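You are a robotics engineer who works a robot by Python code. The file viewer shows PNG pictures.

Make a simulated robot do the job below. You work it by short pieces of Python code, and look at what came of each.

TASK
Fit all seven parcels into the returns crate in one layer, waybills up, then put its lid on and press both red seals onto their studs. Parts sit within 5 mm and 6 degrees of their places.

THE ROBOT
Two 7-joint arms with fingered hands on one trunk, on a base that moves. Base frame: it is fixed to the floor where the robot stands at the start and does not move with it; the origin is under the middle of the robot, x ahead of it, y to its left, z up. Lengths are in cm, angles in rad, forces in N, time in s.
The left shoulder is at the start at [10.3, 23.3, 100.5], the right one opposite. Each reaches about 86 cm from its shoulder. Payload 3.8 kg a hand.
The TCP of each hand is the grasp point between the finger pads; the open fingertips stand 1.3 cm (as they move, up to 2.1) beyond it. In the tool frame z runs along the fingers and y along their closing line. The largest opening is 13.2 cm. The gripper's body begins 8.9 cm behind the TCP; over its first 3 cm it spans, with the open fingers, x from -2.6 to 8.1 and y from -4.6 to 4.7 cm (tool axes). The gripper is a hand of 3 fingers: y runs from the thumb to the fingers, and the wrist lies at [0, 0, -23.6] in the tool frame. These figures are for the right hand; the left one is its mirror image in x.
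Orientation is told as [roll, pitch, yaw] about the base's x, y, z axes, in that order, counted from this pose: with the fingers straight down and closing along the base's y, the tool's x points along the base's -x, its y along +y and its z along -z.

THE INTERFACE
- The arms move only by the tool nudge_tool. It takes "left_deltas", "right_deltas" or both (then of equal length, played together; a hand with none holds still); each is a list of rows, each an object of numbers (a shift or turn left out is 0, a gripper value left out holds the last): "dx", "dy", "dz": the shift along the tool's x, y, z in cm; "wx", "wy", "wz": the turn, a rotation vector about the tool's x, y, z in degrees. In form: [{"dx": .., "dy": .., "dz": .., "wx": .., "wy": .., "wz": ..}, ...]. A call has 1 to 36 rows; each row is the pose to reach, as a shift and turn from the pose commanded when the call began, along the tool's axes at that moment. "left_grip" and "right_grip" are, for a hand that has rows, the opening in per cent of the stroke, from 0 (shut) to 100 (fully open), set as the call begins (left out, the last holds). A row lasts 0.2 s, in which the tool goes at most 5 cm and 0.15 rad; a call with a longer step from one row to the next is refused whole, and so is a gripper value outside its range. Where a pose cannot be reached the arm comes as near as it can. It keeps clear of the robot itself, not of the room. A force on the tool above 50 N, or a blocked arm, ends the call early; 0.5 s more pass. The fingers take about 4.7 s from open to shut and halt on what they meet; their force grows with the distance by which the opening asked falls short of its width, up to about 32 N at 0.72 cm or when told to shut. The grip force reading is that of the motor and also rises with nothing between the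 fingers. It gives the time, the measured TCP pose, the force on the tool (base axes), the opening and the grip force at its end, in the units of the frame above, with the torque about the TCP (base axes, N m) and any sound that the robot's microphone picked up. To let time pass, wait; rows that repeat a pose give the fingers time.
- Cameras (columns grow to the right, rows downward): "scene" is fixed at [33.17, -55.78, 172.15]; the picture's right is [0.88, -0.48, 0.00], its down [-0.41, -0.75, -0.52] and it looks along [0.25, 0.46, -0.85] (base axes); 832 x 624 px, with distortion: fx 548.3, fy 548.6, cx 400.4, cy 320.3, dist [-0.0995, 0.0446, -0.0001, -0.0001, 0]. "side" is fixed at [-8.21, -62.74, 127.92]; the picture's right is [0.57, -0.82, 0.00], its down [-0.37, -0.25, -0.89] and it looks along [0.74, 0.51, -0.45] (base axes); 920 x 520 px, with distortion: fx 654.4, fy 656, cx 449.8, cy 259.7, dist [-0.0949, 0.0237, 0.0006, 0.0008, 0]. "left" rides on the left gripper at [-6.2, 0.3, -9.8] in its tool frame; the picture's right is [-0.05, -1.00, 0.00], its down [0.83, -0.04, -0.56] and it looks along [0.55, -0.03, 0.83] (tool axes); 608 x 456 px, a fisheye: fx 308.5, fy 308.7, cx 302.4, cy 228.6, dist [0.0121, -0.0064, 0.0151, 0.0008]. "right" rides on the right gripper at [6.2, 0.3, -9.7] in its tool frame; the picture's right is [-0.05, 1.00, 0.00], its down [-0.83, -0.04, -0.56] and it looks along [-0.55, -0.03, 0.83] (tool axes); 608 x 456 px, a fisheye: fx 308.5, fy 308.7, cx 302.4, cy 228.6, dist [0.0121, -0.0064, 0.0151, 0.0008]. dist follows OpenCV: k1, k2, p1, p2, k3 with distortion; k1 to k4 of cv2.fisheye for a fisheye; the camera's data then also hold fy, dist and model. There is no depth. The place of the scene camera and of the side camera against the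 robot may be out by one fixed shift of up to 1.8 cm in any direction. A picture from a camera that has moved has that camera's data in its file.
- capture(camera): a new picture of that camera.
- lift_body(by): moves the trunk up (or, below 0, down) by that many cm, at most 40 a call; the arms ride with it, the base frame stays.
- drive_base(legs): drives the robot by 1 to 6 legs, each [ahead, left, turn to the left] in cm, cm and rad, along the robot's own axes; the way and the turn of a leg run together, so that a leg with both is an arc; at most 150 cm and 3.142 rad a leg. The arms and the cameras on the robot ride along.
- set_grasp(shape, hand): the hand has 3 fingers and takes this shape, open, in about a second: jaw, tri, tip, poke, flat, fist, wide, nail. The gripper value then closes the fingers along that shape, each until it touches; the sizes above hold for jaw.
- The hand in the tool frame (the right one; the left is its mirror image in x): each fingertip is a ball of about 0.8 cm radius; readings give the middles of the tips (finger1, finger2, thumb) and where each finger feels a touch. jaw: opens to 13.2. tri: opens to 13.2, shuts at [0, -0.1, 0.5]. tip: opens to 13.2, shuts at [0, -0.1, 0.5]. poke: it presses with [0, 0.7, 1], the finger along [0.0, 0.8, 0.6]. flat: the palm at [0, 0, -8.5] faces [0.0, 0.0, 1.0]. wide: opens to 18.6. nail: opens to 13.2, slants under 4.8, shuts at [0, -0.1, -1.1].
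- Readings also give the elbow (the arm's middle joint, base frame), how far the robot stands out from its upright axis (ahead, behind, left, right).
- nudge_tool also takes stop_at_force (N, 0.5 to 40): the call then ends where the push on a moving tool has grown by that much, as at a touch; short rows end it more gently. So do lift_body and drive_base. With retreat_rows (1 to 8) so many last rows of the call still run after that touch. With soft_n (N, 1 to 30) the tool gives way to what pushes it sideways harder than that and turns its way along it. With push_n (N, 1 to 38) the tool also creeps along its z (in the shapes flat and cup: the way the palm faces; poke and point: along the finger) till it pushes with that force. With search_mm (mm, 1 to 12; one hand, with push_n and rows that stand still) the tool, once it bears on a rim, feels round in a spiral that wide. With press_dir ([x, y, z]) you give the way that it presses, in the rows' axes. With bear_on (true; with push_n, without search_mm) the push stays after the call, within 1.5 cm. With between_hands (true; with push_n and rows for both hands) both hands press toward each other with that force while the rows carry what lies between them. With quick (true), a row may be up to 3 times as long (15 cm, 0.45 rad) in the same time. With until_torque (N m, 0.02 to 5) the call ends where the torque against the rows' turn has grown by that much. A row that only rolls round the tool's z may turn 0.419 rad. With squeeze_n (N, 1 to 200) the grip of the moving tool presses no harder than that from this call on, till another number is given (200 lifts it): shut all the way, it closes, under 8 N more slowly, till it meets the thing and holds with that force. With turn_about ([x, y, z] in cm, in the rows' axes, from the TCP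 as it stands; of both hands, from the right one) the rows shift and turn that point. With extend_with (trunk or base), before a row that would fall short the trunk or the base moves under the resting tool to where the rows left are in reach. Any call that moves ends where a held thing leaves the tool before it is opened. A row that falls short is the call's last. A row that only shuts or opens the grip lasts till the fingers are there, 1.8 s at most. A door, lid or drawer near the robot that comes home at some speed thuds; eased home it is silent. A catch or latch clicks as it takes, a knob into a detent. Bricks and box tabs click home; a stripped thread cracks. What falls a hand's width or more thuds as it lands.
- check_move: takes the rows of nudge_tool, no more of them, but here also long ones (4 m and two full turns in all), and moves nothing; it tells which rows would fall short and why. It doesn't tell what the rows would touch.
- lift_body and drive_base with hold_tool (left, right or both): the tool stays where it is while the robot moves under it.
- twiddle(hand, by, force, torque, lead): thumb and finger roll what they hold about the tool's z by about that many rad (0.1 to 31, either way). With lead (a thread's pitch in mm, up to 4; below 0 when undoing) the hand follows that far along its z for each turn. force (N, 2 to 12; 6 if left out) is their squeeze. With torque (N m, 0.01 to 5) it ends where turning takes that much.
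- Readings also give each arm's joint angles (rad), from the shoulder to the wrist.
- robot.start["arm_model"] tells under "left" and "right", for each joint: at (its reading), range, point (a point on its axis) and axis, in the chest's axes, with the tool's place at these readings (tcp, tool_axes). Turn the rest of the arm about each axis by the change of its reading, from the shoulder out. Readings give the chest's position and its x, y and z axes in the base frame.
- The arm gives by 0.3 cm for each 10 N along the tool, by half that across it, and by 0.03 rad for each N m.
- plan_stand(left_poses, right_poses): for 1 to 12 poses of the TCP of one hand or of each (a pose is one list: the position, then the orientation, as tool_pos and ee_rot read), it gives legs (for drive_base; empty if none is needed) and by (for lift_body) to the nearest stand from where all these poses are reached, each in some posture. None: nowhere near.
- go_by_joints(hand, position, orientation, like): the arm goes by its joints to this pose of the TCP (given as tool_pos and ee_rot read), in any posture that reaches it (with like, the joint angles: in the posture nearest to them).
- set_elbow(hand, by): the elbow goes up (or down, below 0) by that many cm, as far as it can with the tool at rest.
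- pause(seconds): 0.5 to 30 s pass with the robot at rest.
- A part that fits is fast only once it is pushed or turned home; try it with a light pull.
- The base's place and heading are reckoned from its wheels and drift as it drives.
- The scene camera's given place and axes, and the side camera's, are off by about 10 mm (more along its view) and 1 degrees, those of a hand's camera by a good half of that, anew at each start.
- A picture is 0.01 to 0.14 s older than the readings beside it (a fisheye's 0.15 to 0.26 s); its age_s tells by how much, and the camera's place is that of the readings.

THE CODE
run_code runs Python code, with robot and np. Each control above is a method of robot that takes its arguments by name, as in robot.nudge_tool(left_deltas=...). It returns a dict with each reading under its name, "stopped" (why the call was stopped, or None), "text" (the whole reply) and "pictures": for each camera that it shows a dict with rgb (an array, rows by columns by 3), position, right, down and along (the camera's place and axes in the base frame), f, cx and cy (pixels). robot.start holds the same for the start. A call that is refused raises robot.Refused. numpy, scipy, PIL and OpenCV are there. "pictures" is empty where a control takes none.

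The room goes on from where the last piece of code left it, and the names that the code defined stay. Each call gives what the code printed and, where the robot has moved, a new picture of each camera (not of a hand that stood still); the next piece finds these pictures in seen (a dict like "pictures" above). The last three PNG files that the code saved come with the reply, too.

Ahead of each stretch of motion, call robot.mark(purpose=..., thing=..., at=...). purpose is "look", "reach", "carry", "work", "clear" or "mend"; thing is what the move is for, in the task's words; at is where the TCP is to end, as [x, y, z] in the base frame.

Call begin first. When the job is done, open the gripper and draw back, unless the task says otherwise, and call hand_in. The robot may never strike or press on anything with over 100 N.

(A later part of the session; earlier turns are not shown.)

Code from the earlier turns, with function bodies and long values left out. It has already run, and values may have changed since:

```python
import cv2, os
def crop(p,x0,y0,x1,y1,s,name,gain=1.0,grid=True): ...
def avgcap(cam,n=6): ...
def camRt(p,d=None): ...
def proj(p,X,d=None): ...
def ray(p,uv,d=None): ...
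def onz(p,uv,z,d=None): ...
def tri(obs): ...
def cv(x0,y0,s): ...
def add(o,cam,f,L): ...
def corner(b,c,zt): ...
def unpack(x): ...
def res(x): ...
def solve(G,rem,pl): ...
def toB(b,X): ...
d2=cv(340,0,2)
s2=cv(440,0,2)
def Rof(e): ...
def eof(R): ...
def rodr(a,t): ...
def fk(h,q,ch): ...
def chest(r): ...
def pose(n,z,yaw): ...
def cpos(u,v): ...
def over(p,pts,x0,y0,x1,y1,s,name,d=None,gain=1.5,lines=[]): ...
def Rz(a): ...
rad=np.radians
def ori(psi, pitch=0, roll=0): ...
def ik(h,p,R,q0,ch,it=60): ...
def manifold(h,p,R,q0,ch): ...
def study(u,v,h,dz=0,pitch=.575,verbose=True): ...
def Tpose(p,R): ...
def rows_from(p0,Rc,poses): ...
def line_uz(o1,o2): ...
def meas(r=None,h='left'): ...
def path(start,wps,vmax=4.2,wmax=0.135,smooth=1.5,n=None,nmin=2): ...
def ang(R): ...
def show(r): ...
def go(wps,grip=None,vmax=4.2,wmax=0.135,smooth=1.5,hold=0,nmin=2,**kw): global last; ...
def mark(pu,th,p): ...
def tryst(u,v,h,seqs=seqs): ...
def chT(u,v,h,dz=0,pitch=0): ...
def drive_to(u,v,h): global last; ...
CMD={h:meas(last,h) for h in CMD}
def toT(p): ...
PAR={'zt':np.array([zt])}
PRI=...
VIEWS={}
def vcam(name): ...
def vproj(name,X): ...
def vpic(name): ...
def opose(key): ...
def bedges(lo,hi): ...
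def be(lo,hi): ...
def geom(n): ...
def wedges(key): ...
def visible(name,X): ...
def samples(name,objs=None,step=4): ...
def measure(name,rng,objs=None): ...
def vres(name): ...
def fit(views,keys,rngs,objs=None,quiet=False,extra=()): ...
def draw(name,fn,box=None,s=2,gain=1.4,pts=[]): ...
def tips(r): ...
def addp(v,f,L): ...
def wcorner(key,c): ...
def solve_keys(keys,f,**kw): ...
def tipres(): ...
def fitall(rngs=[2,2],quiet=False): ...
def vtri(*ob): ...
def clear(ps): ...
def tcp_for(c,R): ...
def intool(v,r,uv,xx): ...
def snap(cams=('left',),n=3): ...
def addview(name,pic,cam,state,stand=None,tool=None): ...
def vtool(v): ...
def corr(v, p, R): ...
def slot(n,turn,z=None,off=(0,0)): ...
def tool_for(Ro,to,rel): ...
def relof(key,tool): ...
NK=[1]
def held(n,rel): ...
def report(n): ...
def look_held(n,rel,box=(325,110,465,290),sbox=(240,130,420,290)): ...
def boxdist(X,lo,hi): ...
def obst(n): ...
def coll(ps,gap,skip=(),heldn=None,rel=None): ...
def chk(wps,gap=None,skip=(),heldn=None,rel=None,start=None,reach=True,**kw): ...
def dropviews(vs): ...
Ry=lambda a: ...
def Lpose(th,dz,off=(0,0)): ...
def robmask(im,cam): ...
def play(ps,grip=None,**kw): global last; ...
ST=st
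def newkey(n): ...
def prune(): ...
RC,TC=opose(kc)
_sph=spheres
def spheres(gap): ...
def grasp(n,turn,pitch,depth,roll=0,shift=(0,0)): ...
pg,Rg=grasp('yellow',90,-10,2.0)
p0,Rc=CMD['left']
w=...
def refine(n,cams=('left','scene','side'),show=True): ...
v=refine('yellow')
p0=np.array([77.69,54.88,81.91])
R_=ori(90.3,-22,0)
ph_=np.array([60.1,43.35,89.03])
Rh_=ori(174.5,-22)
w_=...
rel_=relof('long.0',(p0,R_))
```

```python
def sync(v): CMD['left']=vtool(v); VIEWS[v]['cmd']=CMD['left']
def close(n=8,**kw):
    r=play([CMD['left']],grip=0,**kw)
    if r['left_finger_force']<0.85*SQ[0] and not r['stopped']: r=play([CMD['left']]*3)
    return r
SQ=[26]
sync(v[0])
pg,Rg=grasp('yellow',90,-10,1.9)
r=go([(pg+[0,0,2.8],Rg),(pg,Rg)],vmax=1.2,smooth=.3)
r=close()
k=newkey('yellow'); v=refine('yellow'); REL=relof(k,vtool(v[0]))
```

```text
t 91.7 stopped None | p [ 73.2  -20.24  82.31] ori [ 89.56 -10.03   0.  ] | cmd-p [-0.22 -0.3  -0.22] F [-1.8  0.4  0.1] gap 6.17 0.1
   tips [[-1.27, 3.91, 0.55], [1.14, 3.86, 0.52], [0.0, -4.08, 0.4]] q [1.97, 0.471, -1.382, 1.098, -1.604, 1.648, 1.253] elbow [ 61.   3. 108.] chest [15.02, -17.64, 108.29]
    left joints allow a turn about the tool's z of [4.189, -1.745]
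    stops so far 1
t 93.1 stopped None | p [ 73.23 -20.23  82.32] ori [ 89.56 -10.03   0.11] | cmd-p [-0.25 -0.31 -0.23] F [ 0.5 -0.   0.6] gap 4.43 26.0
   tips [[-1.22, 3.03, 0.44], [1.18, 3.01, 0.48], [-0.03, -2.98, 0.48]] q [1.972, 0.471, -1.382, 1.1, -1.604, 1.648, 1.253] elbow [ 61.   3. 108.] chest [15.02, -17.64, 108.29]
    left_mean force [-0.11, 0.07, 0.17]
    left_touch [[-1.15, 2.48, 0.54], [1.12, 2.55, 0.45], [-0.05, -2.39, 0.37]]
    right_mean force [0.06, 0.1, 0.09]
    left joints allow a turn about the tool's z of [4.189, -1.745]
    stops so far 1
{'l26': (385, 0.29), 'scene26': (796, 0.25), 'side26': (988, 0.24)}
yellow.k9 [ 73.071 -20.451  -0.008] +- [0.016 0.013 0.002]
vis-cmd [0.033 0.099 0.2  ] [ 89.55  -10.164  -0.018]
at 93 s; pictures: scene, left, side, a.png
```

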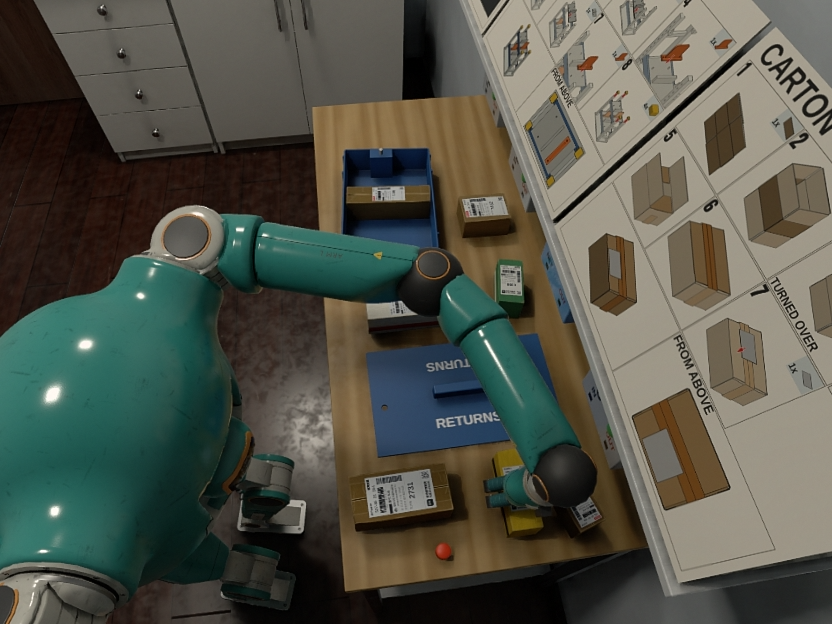

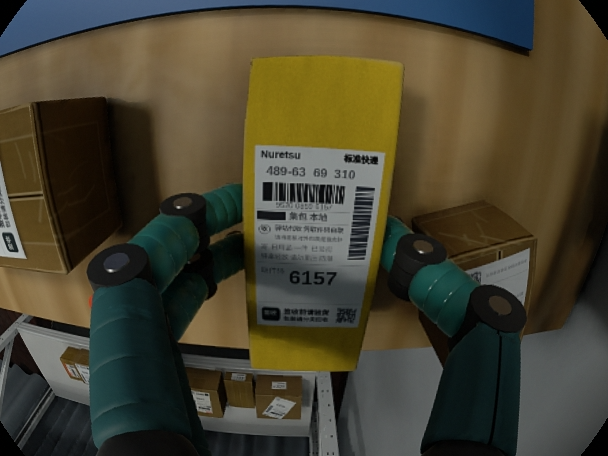

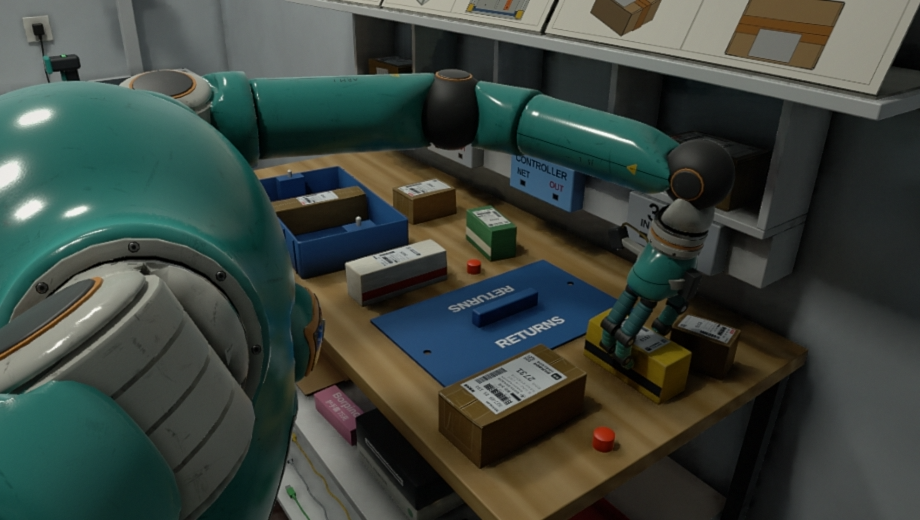

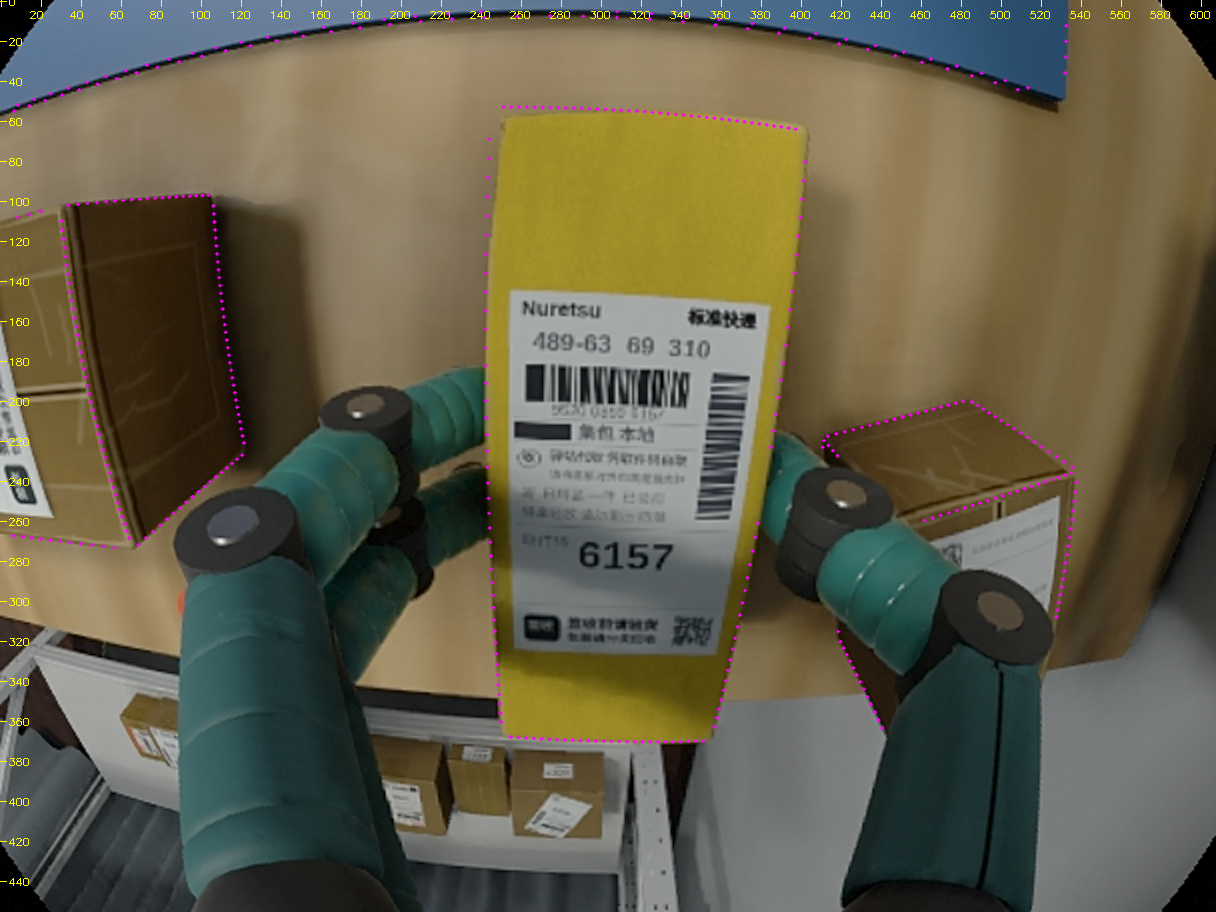

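```python
def look_held(n,rel,box=(325,110,465,290),sbox=(240,130,420,290),pics=3):
    key=held(n,rel); v=snap(('left','scene','side'))
    PRI[key]=(PRI[key][0],[.4,.4,.03,.2,.015,.015])
    fit(v,[key,'n.'+v[0]],[10,7,5,3,2,2]); report(n); print('n',PAR['n.'+v[0]])
    r2=relof(key,vtool(v[0])); print('in-hand change',r2[1]-rel[1],np.degrees(cv2.Rodrigues(r2[0]@rel[0].T)[0].ravel()))
    draw(v[0],'a.png')
    if pics>1: draw(v[1],'b.png',box,6)
    if pics>2: draw(v[2],'c.png',sbox,6)
    return v
p0,Rc=CMD['left']
ph,Rh=tool_for(*slot('yellow',0,7.2),REL)
w=[(p0+[0,0,1.5],Rc),(p0+[-3,1,5],Rc),(p0+[-6,7,9],Rc),([64,10,92.8],Rh),(ph+[0,0,3.4],Rh),(ph,Rh)]
c=coll(path(CMD['left'],w,n=70,vmax=2.8,smooth=1),4.5,heldn='yellow',rel=REL); print(c)
mark('carry','yellow parcel',tool_for(*slot('yellow',0),REL)[0])
r=go(w,vmax=2.8,smooth=1)
v=look_held('yellow',REL)
```

```text
{'hand-table': (2.82, 0), 'hand-small': (1.66, 0), 'held-table': (0.09, 0), 'held-crate': (0.81, 69), 'held-long': (1.54, 69)}
t 98.7 stopped None | p [60.72 34.84 89.64] ori [ 84.34 -10.08  -0.06] | cmd-p [-0.39 -0.23 -0.15] F [-0.3 -0.1 -0.4] gap 4.41 26.4
   tips [[-1.22, 3.03, 0.44], [1.18, 3.01, 0.48], [-0.03, -2.98, 0.48]] q [1.672, 2.203, -1.41, 2.086, -1.452, 1.374, 0.41] elbow [ 33.  42. 120.] chest [15.06, -17.55, 108.24]
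    left_touch [[-1.2, 2.55, 0.54], [1.06, 2.49, 0.54], [0.03, -2.44, 0.38]]
    left joints allow a turn about the tool's z of [3.316, -2.618]
    stops so far 1
{'l27': (675, 0.3), 'scene27': (955, 0.2), 'side27': (931, 0.2)}
yellow.h10 [60.687 35.064 -0.097 85.377 -0.005  0.002] +- [0.036 0.027 0.003 0.026 0.005 0.007]
yellow off [0.26 0.49] z 7.45 yaw -0.24 lean(u,v) [0.1 0.3]
n [ 0.065 -0.107 -0.083  0.001  0.003 -0.004]
in-hand change [-0.093  0.207 -0.048] [-0.051  0.266  0.19 ]
at 99 s; pictures: scene, left, side, a.png, b.png, c.png
```

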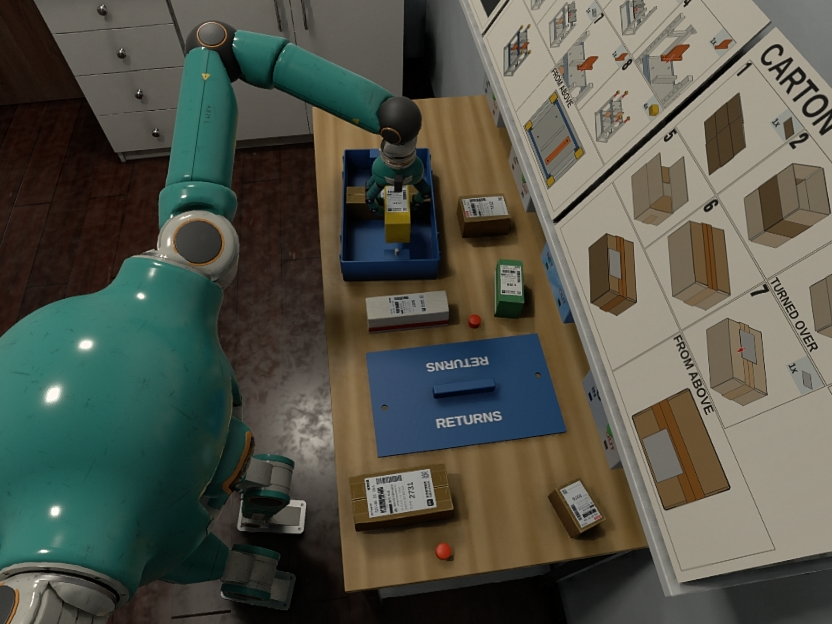

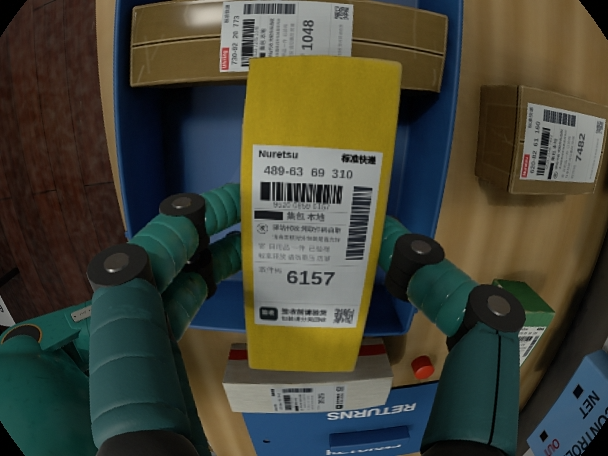

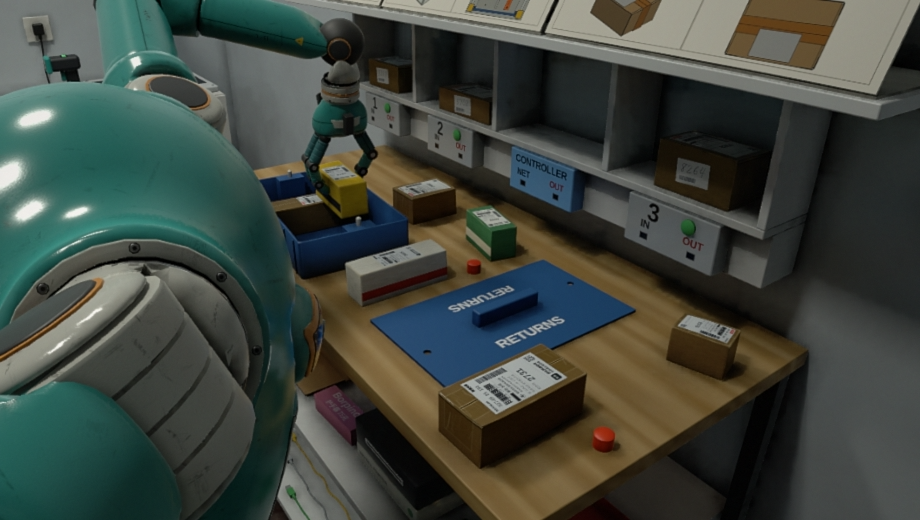

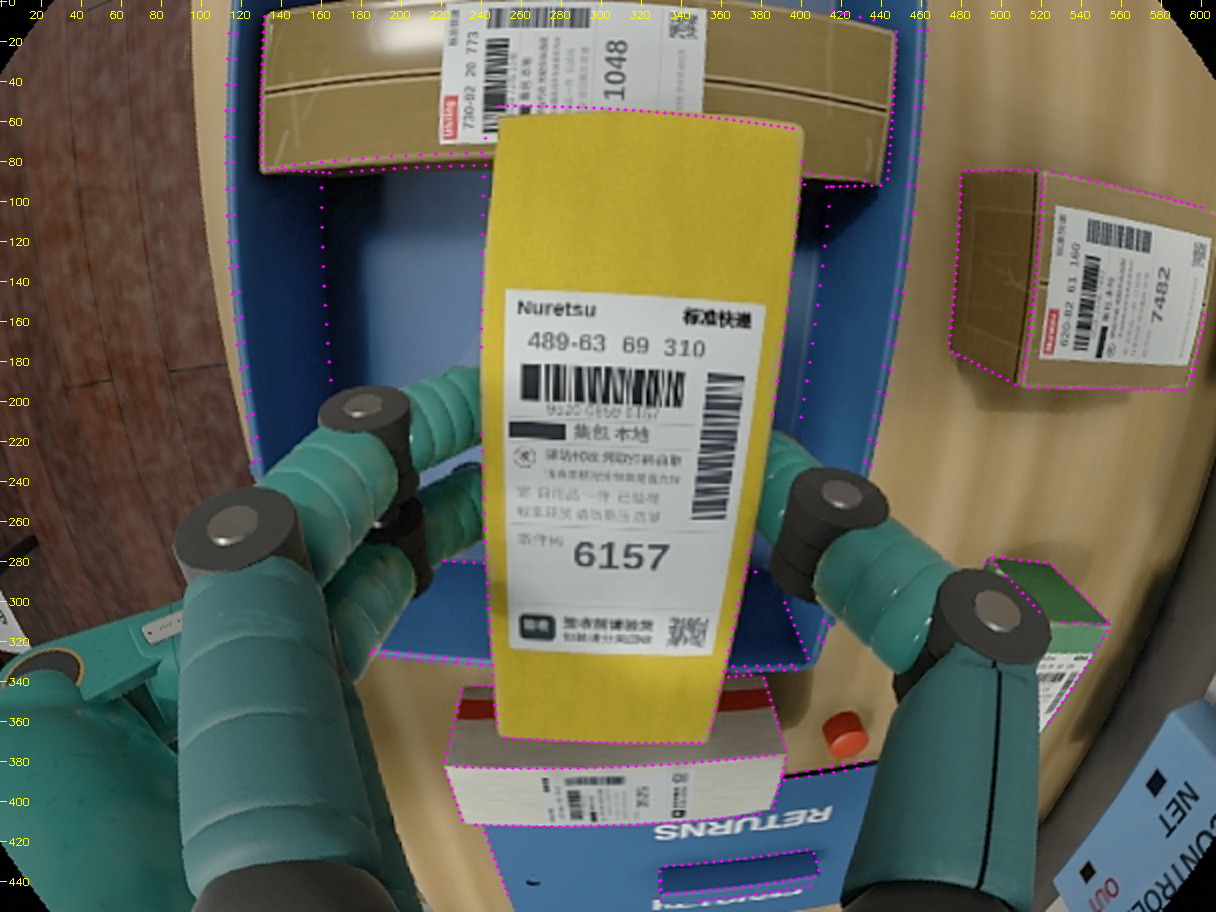

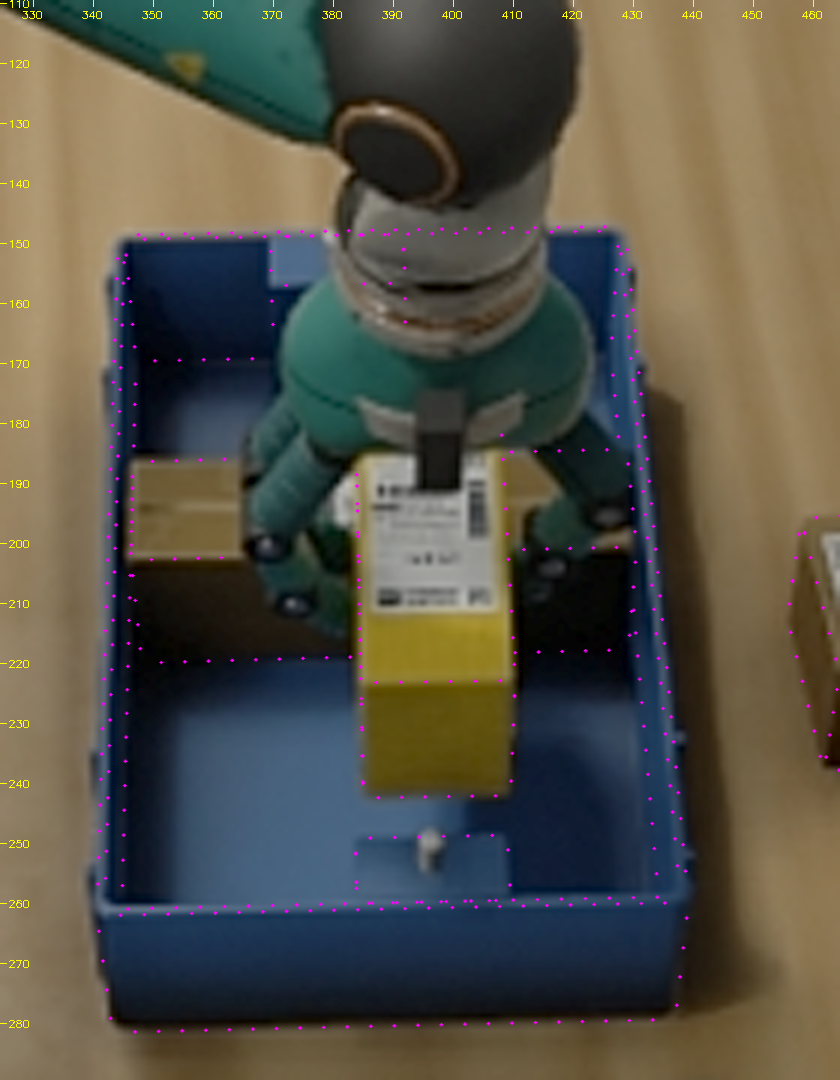

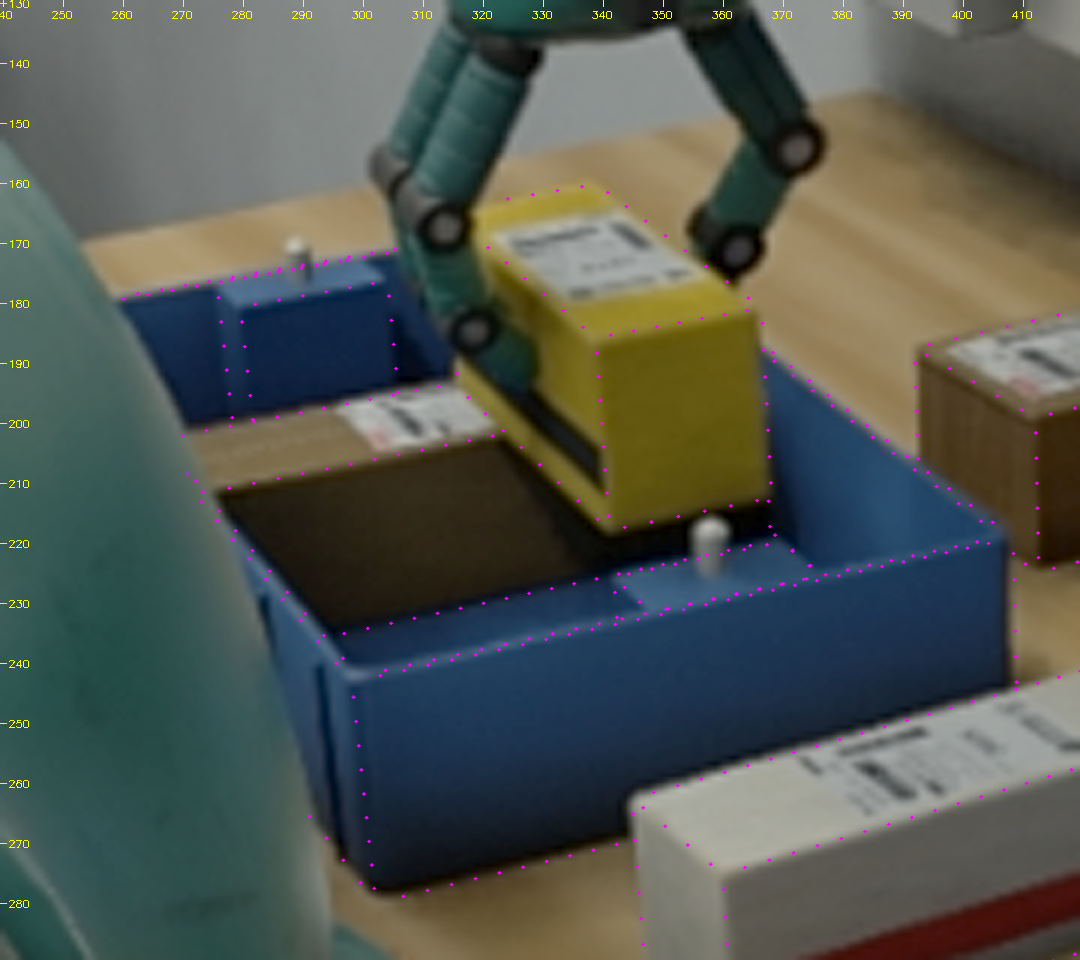

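```python
def aim(n,v,turn,z,off=(0,0)):
    rel=relof(ST[n],vtool(v)); return tool_for(*slot(n,turn,z,off),rel)
sync(v[0]); REL=relof(ST['yellow'],vtool(v[0]))
g1=aim('yellow',v[0],0,7.0); g2=aim('yellow',v[0],0,0.8)
r=go([g1,g2],vmax=.55,smooth=0,stop_at_force=3.5)
dropviews(v[1:]); v=look_held('yellow',REL,pics=1)
```

```text
t 102.2 stopped None | p [60.26 34.44 82.97] ori [ 84.8  -10.6   -0.11] | cmd-p [0.25 0.05 0.05] F [ 0.4  0.8 -1.5] gap 4.41 26.4
   tips [[-1.22, 3.03, 0.44], [1.18, 3.01, 0.48], [-0.03, -2.98, 0.48]] q [1.56, 2.133, -1.508, 2.119, -1.571, 1.183, 0.52] elbow [ 36.  41. 119.] chest [15.07, -17.55, 108.24]
    left_touch [[-1.24, 2.55, 0.5], [1.08, 2.49, 0.51], [0.0, -2.4, 0.41]]
    left joints allow a turn about the tool's z of [3.491, -2.443]
    stops so far 1
{'l28': (580, 0.4), 'scene28': (918, 0.21), 'side28': (890, 0.2)}
yellow.h11 [60.41  34.644 -0.096 78.671 -0.002 -0.002] +- [0.049 0.026 0.003 0.026 0.006 0.009]
yellow off [0.02 0.04] z 0.74 yaw -0.19 lean(u,v) [-0.1  0.1]
n [ 0.133 -0.056  0.017 -0.003 -0.003  0.001]
in-hand change [-0.099 -0.184 -0.001] [ 0.398  0.092 -0.086]
at 102 s; pictures: scene, left, side, a.png
```

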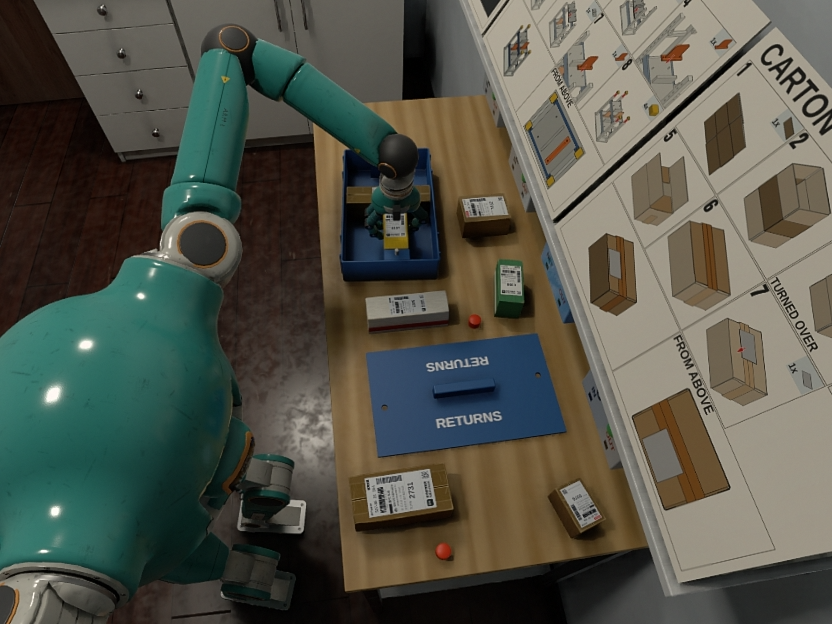

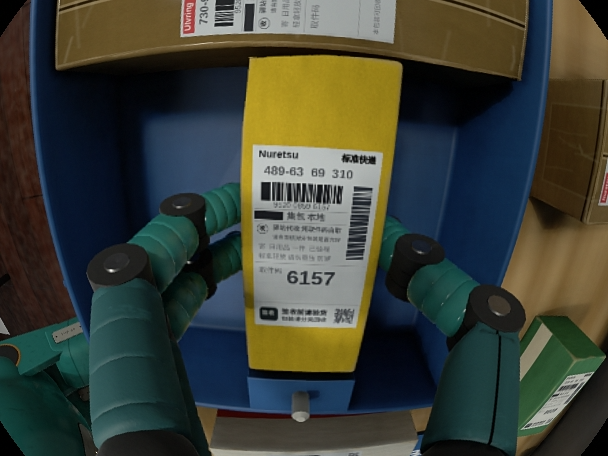

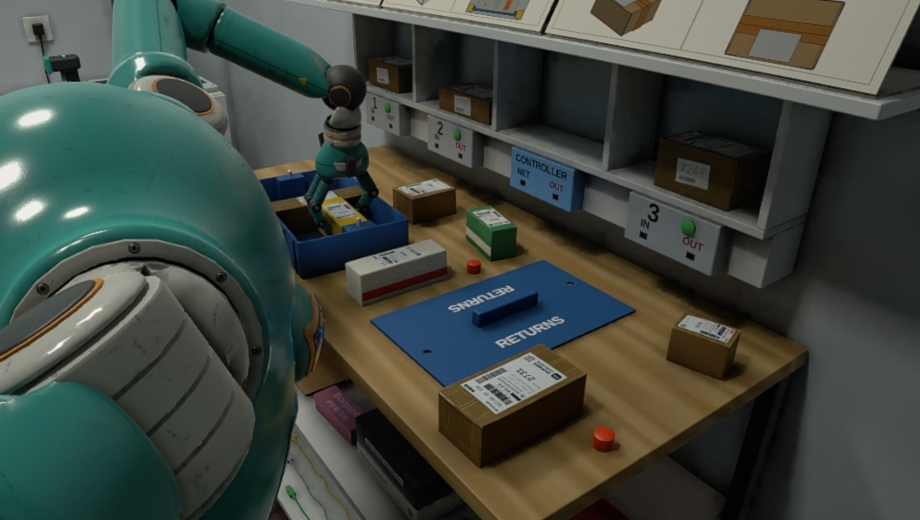

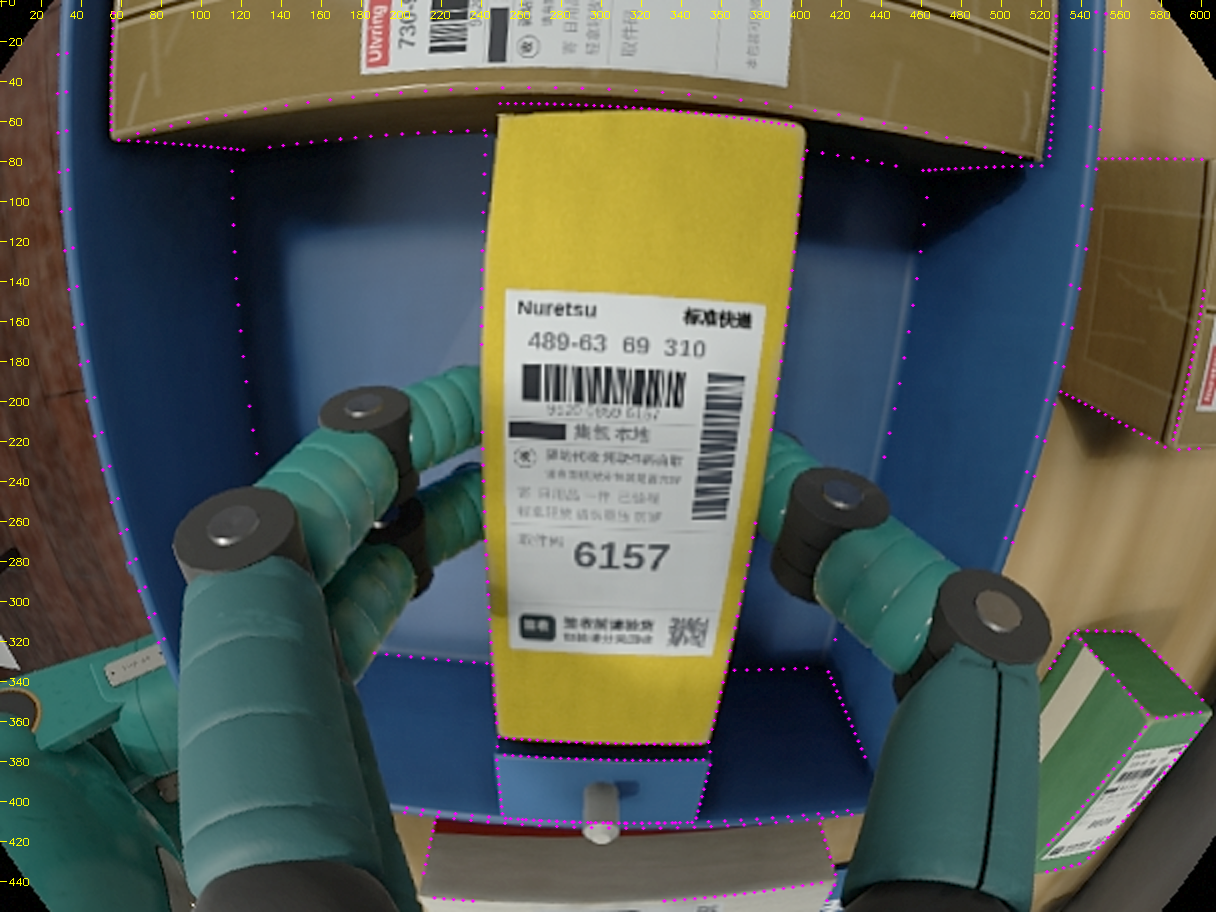

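```python
p0,Rc=CMD['left']
r=go([(p0+[0,0,-.6],Rc)],vmax=.2,stop_at_force=3)
p0,Rc=CMD['left']
mark('clear','yellow parcel',p0+[0,0,7])
r=play([(p0,Rc)]*3+[(p0+[0,0,z],Rc) for z in (.7,2.2,4.5,7)],grip=46)
def placed(n,turn):
    Ro,to=slot(n,turn); key='%s.c%d'%(n,NK[0]); NK[0]+=1; PAR[key]=np.array([to[0],to[1],PAR[ST['crate']][2]+rad(turn)]); ST[n]=key; return key
def survey(box=None,pic=True):
    global RC,TC
    ins=[n for n in ST if '.c' in ST[n]]; ks=[newkey(n) for n in ins+['crate']]
    v=snap(('left','scene','side')); fit(v,['n.'+v[0]],[8,5],quiet=True); fit(v,ks+['n.'+v[0]],[8,5,3,2,2],quiet=True)
    print('crate',PAR[ST['crate']]); RC,TC=opose(ST['crate'])
    for n in ins: report(n)
    if pic: draw(v[0],'a.png')
    return v
placed('yellow',0); v=survey()
for nm,a,b in [('board corner top',(462,1186),(1080,210)),('box3 br',(343,937),(745,551)),('ctrl br',(248,645),(463,424)),('box2 br',(175,424),(264,336))]:
    print(nm,*vtri(('scene0',s2(*a)),('side0',d2(*b))))
print(PAR['small.0'])
SHELF=[([76.4,-39.2,113.5],[100,95,200]),([89.4,-26,87.6],[100,85,115]),([86.5,-20.6,87.7],[90,-5.3,95.9]),([86.5,5.7,87.7],[90,21,95.9]),([86.5,32,87.7],[90,47.3,95.9]),([86.5,58,87.7],[90,74,95.9])]+[([85.6,c-1.3,92],[87,c+1.3,94.6]) for c in (-16.3,36.3,62.6)]
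def coll(ps,gap,skip=(),heldn=None,rel=None):
    S=spheres(gap); out={}
    if heldn:
        E=geom(heldn)[0]; Q=np.concatenate([np.linspace(a,b,25) for a,b in E]); U,V,_=PAR[heldn+'.d']
        Q=np.r_[Q,[[a*U/2,b*V/2,0] for a in np.linspace(-1,1,15) for b in np.linspace(-1,1,15)]]@rel[0].T+rel[1]
    for i,(p,R) in enumerate(ps):
        sets=[('hand',S[:,:3]@R.T+p,S[:,3])]+([('held',Q@R.T+p,0)] if heldn else [])
        for nm,X,rr in sets:
            ds={'table':(X[:,2]-PAR['zt'][0]-rr).min(),'board':(boxdist(X,*SHELF[0])-rr).min(),'shelf':min((boxdist(X,lo,hi)-rr).min() for lo,hi in SHELF[1:])}
            for n,key in ST.items():
                if n in skip or n==heldn: continue
                Ro,to=opose(key); Y=(X-to)@Ro; ds[n]=min((boxdist(Y,lo,hi)-rr).min() for lo,hi in obst(n))
            for n,d in ds.items():
                if d<3 and d<out.get(nm+'-'+n,(9,))[0]: out[nm+'-'+n]=(round(float(d),2),i)
    return out
for pit in (5,12,20):
    for rl in (4,7,10):
        g=grasp('small',90,pit,2.1,rl); wr=g[0]-23.6*g[1][:,2]
        print(pit,rl,round(np.hypot(wr[0]-29.7,wr[1]-11),1),coll([g],6.0),coll([(g[0]+[0,0,3.4],g[1])],6.0))
```

```text
t 103.9 stopped stopped in row 6 (left hand): the force on the tool changed by as much as was asked; the commanded pose now lies on the row's line, as far along as the tool got | p [60.46 34.34 82.67] ori [ 84.8  -10.6   -0.11] | cmd-p [0. 0. 0.] F [ 0.5 -0.1  0. ] gap 4.39 26.0
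   tips [[-1.22, 3.03, 0.44], [1.18, 3.01, 0.48], [-0.03, -2.98, 0.48]] q [1.553, 2.126, -1.51, 2.115, -1.576, 1.176, 0.522] elbow [ 36.  41. 119.] chest [15.06, -17.56, 108.24]
    left_touch [[-1.13, 2.53, 0.52], [1.09, 2.51, 0.48], [0.06, -2.34, 0.39]]
    left joints allow a turn about the tool's z of [3.491, -2.443]
    stops so far 1
    stopped in row 6 (left hand) the force on the tool changed by as much as was asked; the commanded pose now lies on the row's line, as far along as the tool got
t 106.6 stopped None | p [60.34 34.57 89.49] ori [ 84.8 -10.6  -0. ] | cmd-p [ 0.12 -0.22  0.18] F [-0.2 -0.2  0.2] gap 5.98 0.1
   tips [[-1.15, 3.9, 0.47], [1.22, 3.77, 0.52], [-0.02, -3.9, 0.47]] q [1.611, 2.211, -1.356, 2.11, -1.449, 1.36, 0.438] elbow [ 33.  41. 120.] chest [15.04, -17.55, 108.24]
    left joints allow a turn about the tool's z of [3.316, -2.443]
    stops so far 1
crate [59.651 41.196 -0.092]
yellow off [0.08 0.02] z 0.35 yaw -0.04 lean(u,v) [0. 0.]
long off [ 0.07 -0.08] z 0.35 yaw 0.16 lean(u,v) [0. 0.]
board corner top [ 76.482 -38.997 115.555] [0.08, 0.08]
box3 br [ 86.722 -20.577  87.835] [0.11, 0.11]
ctrl br [86.57   5.623 87.828] [0.1, 0.1]
box2 br [86.57  31.85  87.721] [0.06, 0.06]
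[ 82.12  -24.114   0.298]
5 4 60.4 {'hand-table': (1.61, 0), 'hand-shelf': (0.81, 0), 'hand-small': (0.5, 0)} {'hand-board': (1.39, 0), 'hand-shelf': (0.52, 0), 'hand-small': (0.82, 0)}
5 7 59.6 {'hand-table': (1.41, 0), 'hand-shelf': (0.75, 0), 'hand-small': (0.48, 0)} {'hand-board': (1.51, 0), 'hand-shelf': (0.59, 0), 'hand-small': (0.71, 0)}
5 10 58.9 {'hand-table': (1.21, 0), 'hand-shelf': (0.75, 0), 'hand-small': (0.38, 0)} {'hand-board': (1.7, 0), 'hand-shelf': (0.68, 0), 'hand-small': (0.61, 0)}
12 4 58.2 {'hand-table': (1.47, 0), 'hand-shelf': (0.23, 0), 'hand-small': (0.5, 0)} {'hand-board': (1.82, 0), 'hand-shelf': (-0.16, 0), 'hand-small': (0.76, 0)}
12 7 57.4 {'hand-table': (1.27, 0), 'hand-shelf': (0.23, 0), 'hand-small': (0.45, 0)} {'hand-board': (1.94, 0), 'hand-shelf': (-0.1, 0), 'hand-small': (0.66, 0)}
12 10 56.6 {'hand-table': (1.08, 0), 'hand-shelf': (0.2, 0), 'hand-small': (0.38, 0)} {'hand-board': (2.13, 0), 'hand-shelf': (0.05, 0), 'hand-small': (0.57, 0)}
20 4 55.8 {'hand-table': (1.32, 0), 'hand-shelf': (0.14, 0), 'hand-small': (0.46, 0)} {'hand-board': (2.74, 0), 'hand-shelf': (-0.89, 0), 'hand-small': (0.7, 0)}
20 7 54.9 {'hand-table': (1.13, 0), 'hand-shelf': (0.14, 0), 'hand-small': (0.4, 0)} {'hand-board': (2.86, 0), 'hand-shelf': (-0.6, 0), 'hand-small': (0.62, 0)}
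20 10 54.2 {'hand-table': (0.95, 0), 'hand-shelf': (0.12, 0), 'hand-small': (0.35, 0)} {'hand-shelf': (-0.26, 0), 'hand-small': (0.55, 0)}
at 107 s; pictures: scene, left, side, a.png
```

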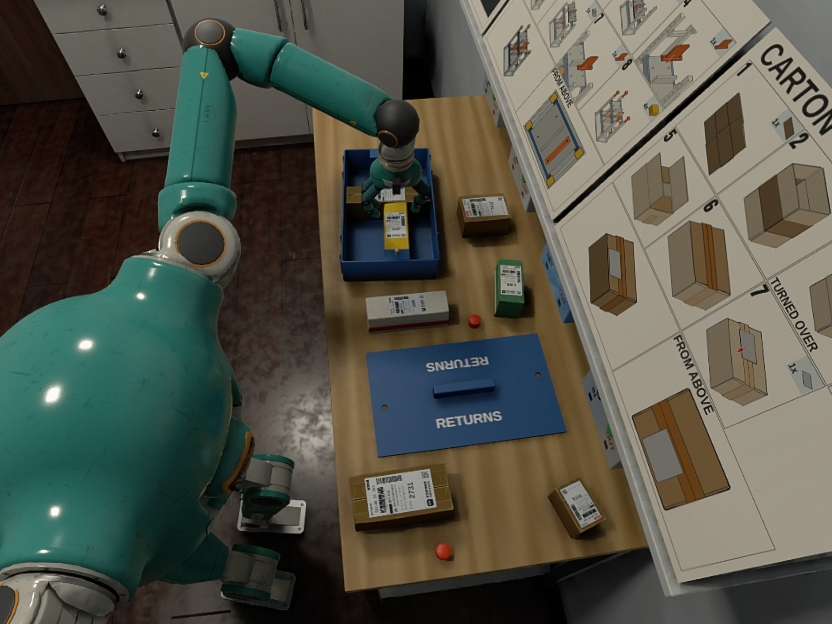

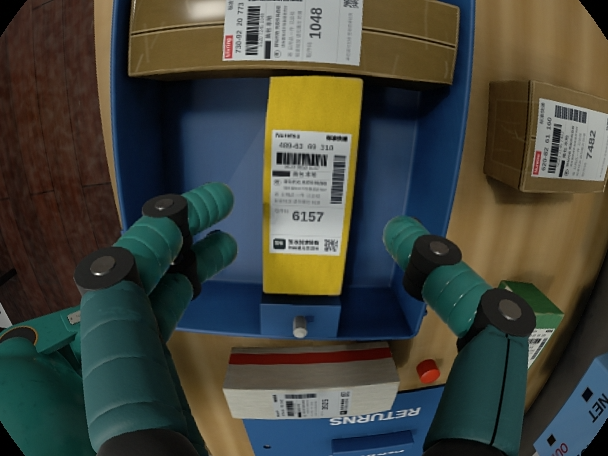

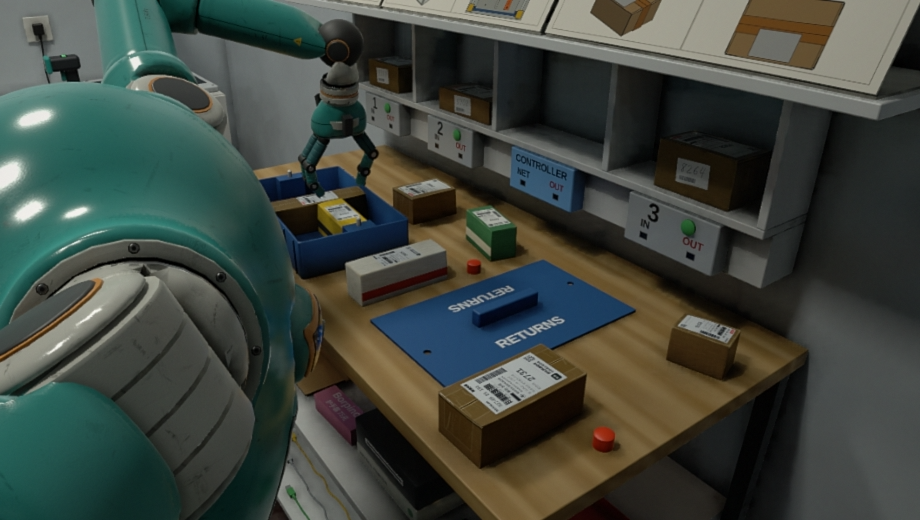

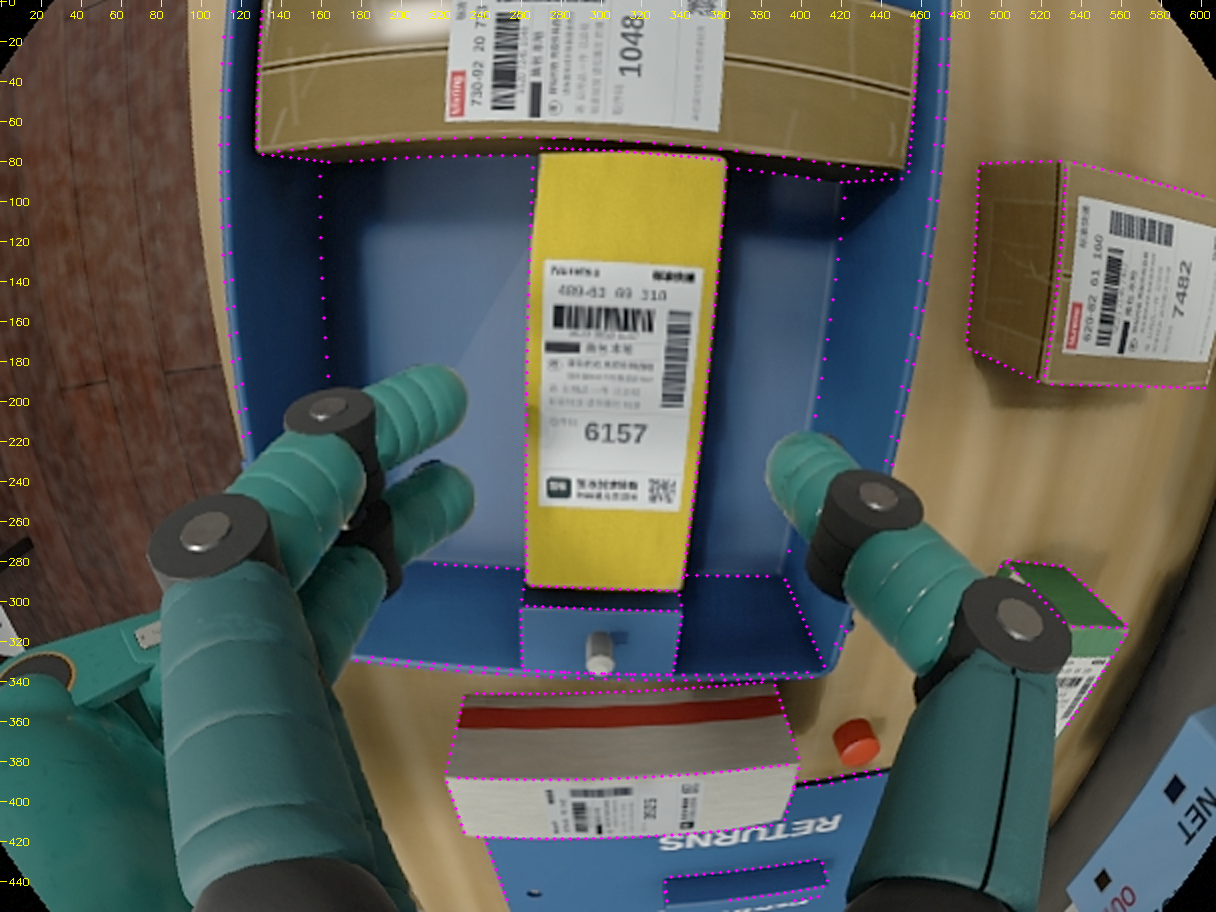

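```python
sync(v[0])
pg,Rg=grasp('small',90,10,2.0,7,shift=(0,-1.1)); print(pg)
Rp=ori(103,10,15); pp=pg+[0,0,2.9]
p0,Rc=CMD['left']
w=[([62,20,90],ori(88,-5,3)),([70,-18,87.5],ori(98,8,18)),([76.5,-25.5,85.8],ori(100,10,22)),(pp+[-1.2,-.3,.7],ori(101,10,19)),(pp,Rp)]
chk(w,gap=6.2,smooth=.8,vmax=3.5); chk([(pg,Rg)],start=(pp,Rp),gap=6.2,reach=False)
print(robot.check_move(left_deltas=rows_from(*CMD['left'],w+[(pg,Rg)]))['text'])
```

```text
[ 82.315 -25.119  81.45 ]
23 {'hand-crate': (2.19, 6), 'hand-small': (0.42, 59), 'hand-shelf': (1.56, 59), 'hand-board': (2.86, 59)} every row is in reach
4 {'hand-board': (2.87, 0), 'hand-shelf': (1.19, 53), 'hand-small': (0.42, 0), 'hand-table': (1.4, 59)} 
every row is in reach
left fingertips at the last pose, as now bent (base frame): [[63.8, -52.0, 81.3], [63.6, -54.3, 81.7], [71.4, -53.5, 82.6]]
at 107 s; pictures: scene, side
```

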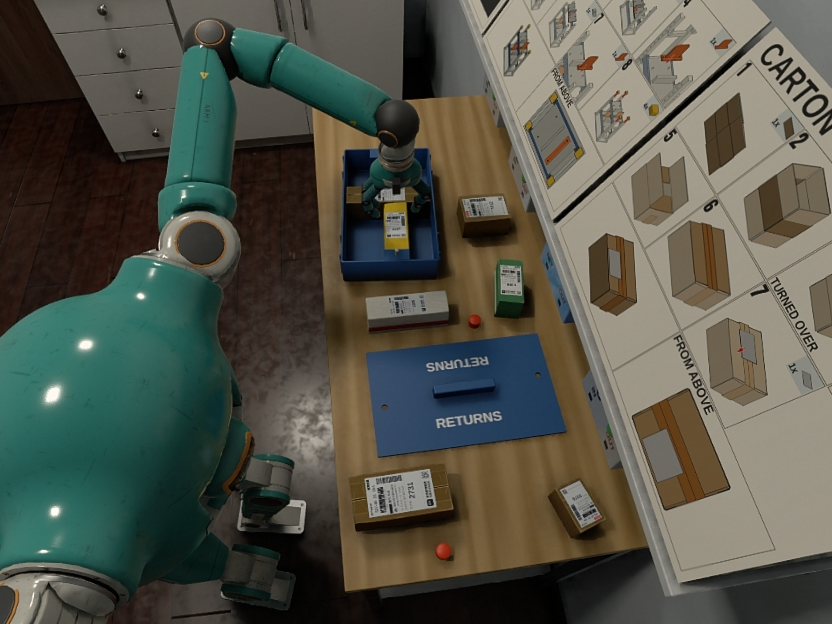

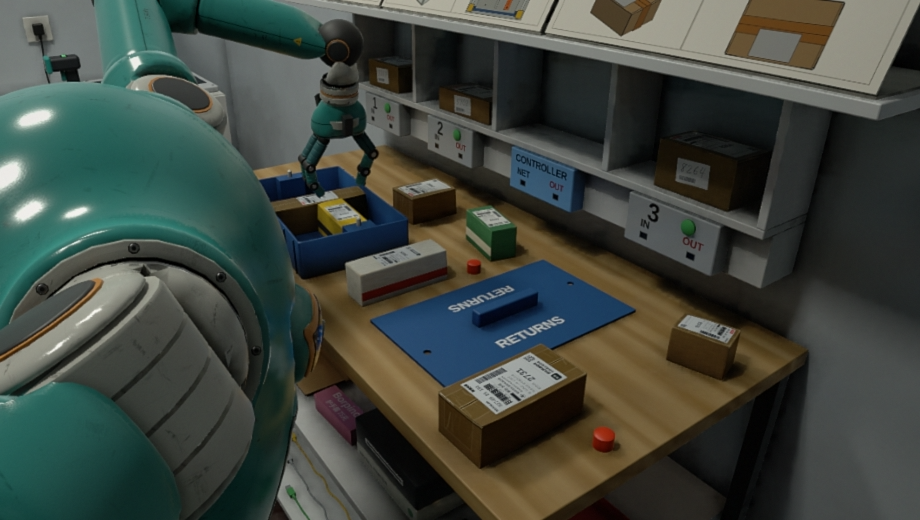

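```python
mark('reach','small brown parcel',pg)
w=[([61,26,90.5],ori(86,-8,2)),([70,-18,87.5],ori(98,8,18)),([76,-25.3,85.9],ori(100,10,22)),([79.8,-25.5,85.4],ori(101,10,20))]
r=go(w,grip=47,smooth=1.2,vmax=3.8)
v=refine('small'); 
```

```text
t 111.0 stopped None | p [ 79.67 -25.59  86.36] ori [100.85  10.14  20.17] | cmd-p [ 0.13  0.09 -0.96] F [ 0.4 -0.  -0.8] gap 6.12 0.0
   tips [[-1.19, 3.88, 0.53], [1.22, 3.77, 0.52], [-0.06, -4.07, 0.41]] q [1.958, 0.543, -1.299, 1.271, -1.934, 1.386, 1.618] elbow [ 62.   5. 108.] chest [15.05, -17.56, 108.26]
    left joints allow a turn about the tool's z of [4.538, -1.396]
    stops so far 1
{'l30': (184, 0.32), 'scene30': (731, 0.21), 'side30': (928, 0.21)}
small.0 [ 82.188 -24.062   0.289] +- [0.04  0.03  0.005]
vis-cmd [-0.281 -0.388  0.892] [100.776  10.233  20.021]
at 111 s; pictures: scene, left, side, a.png
```

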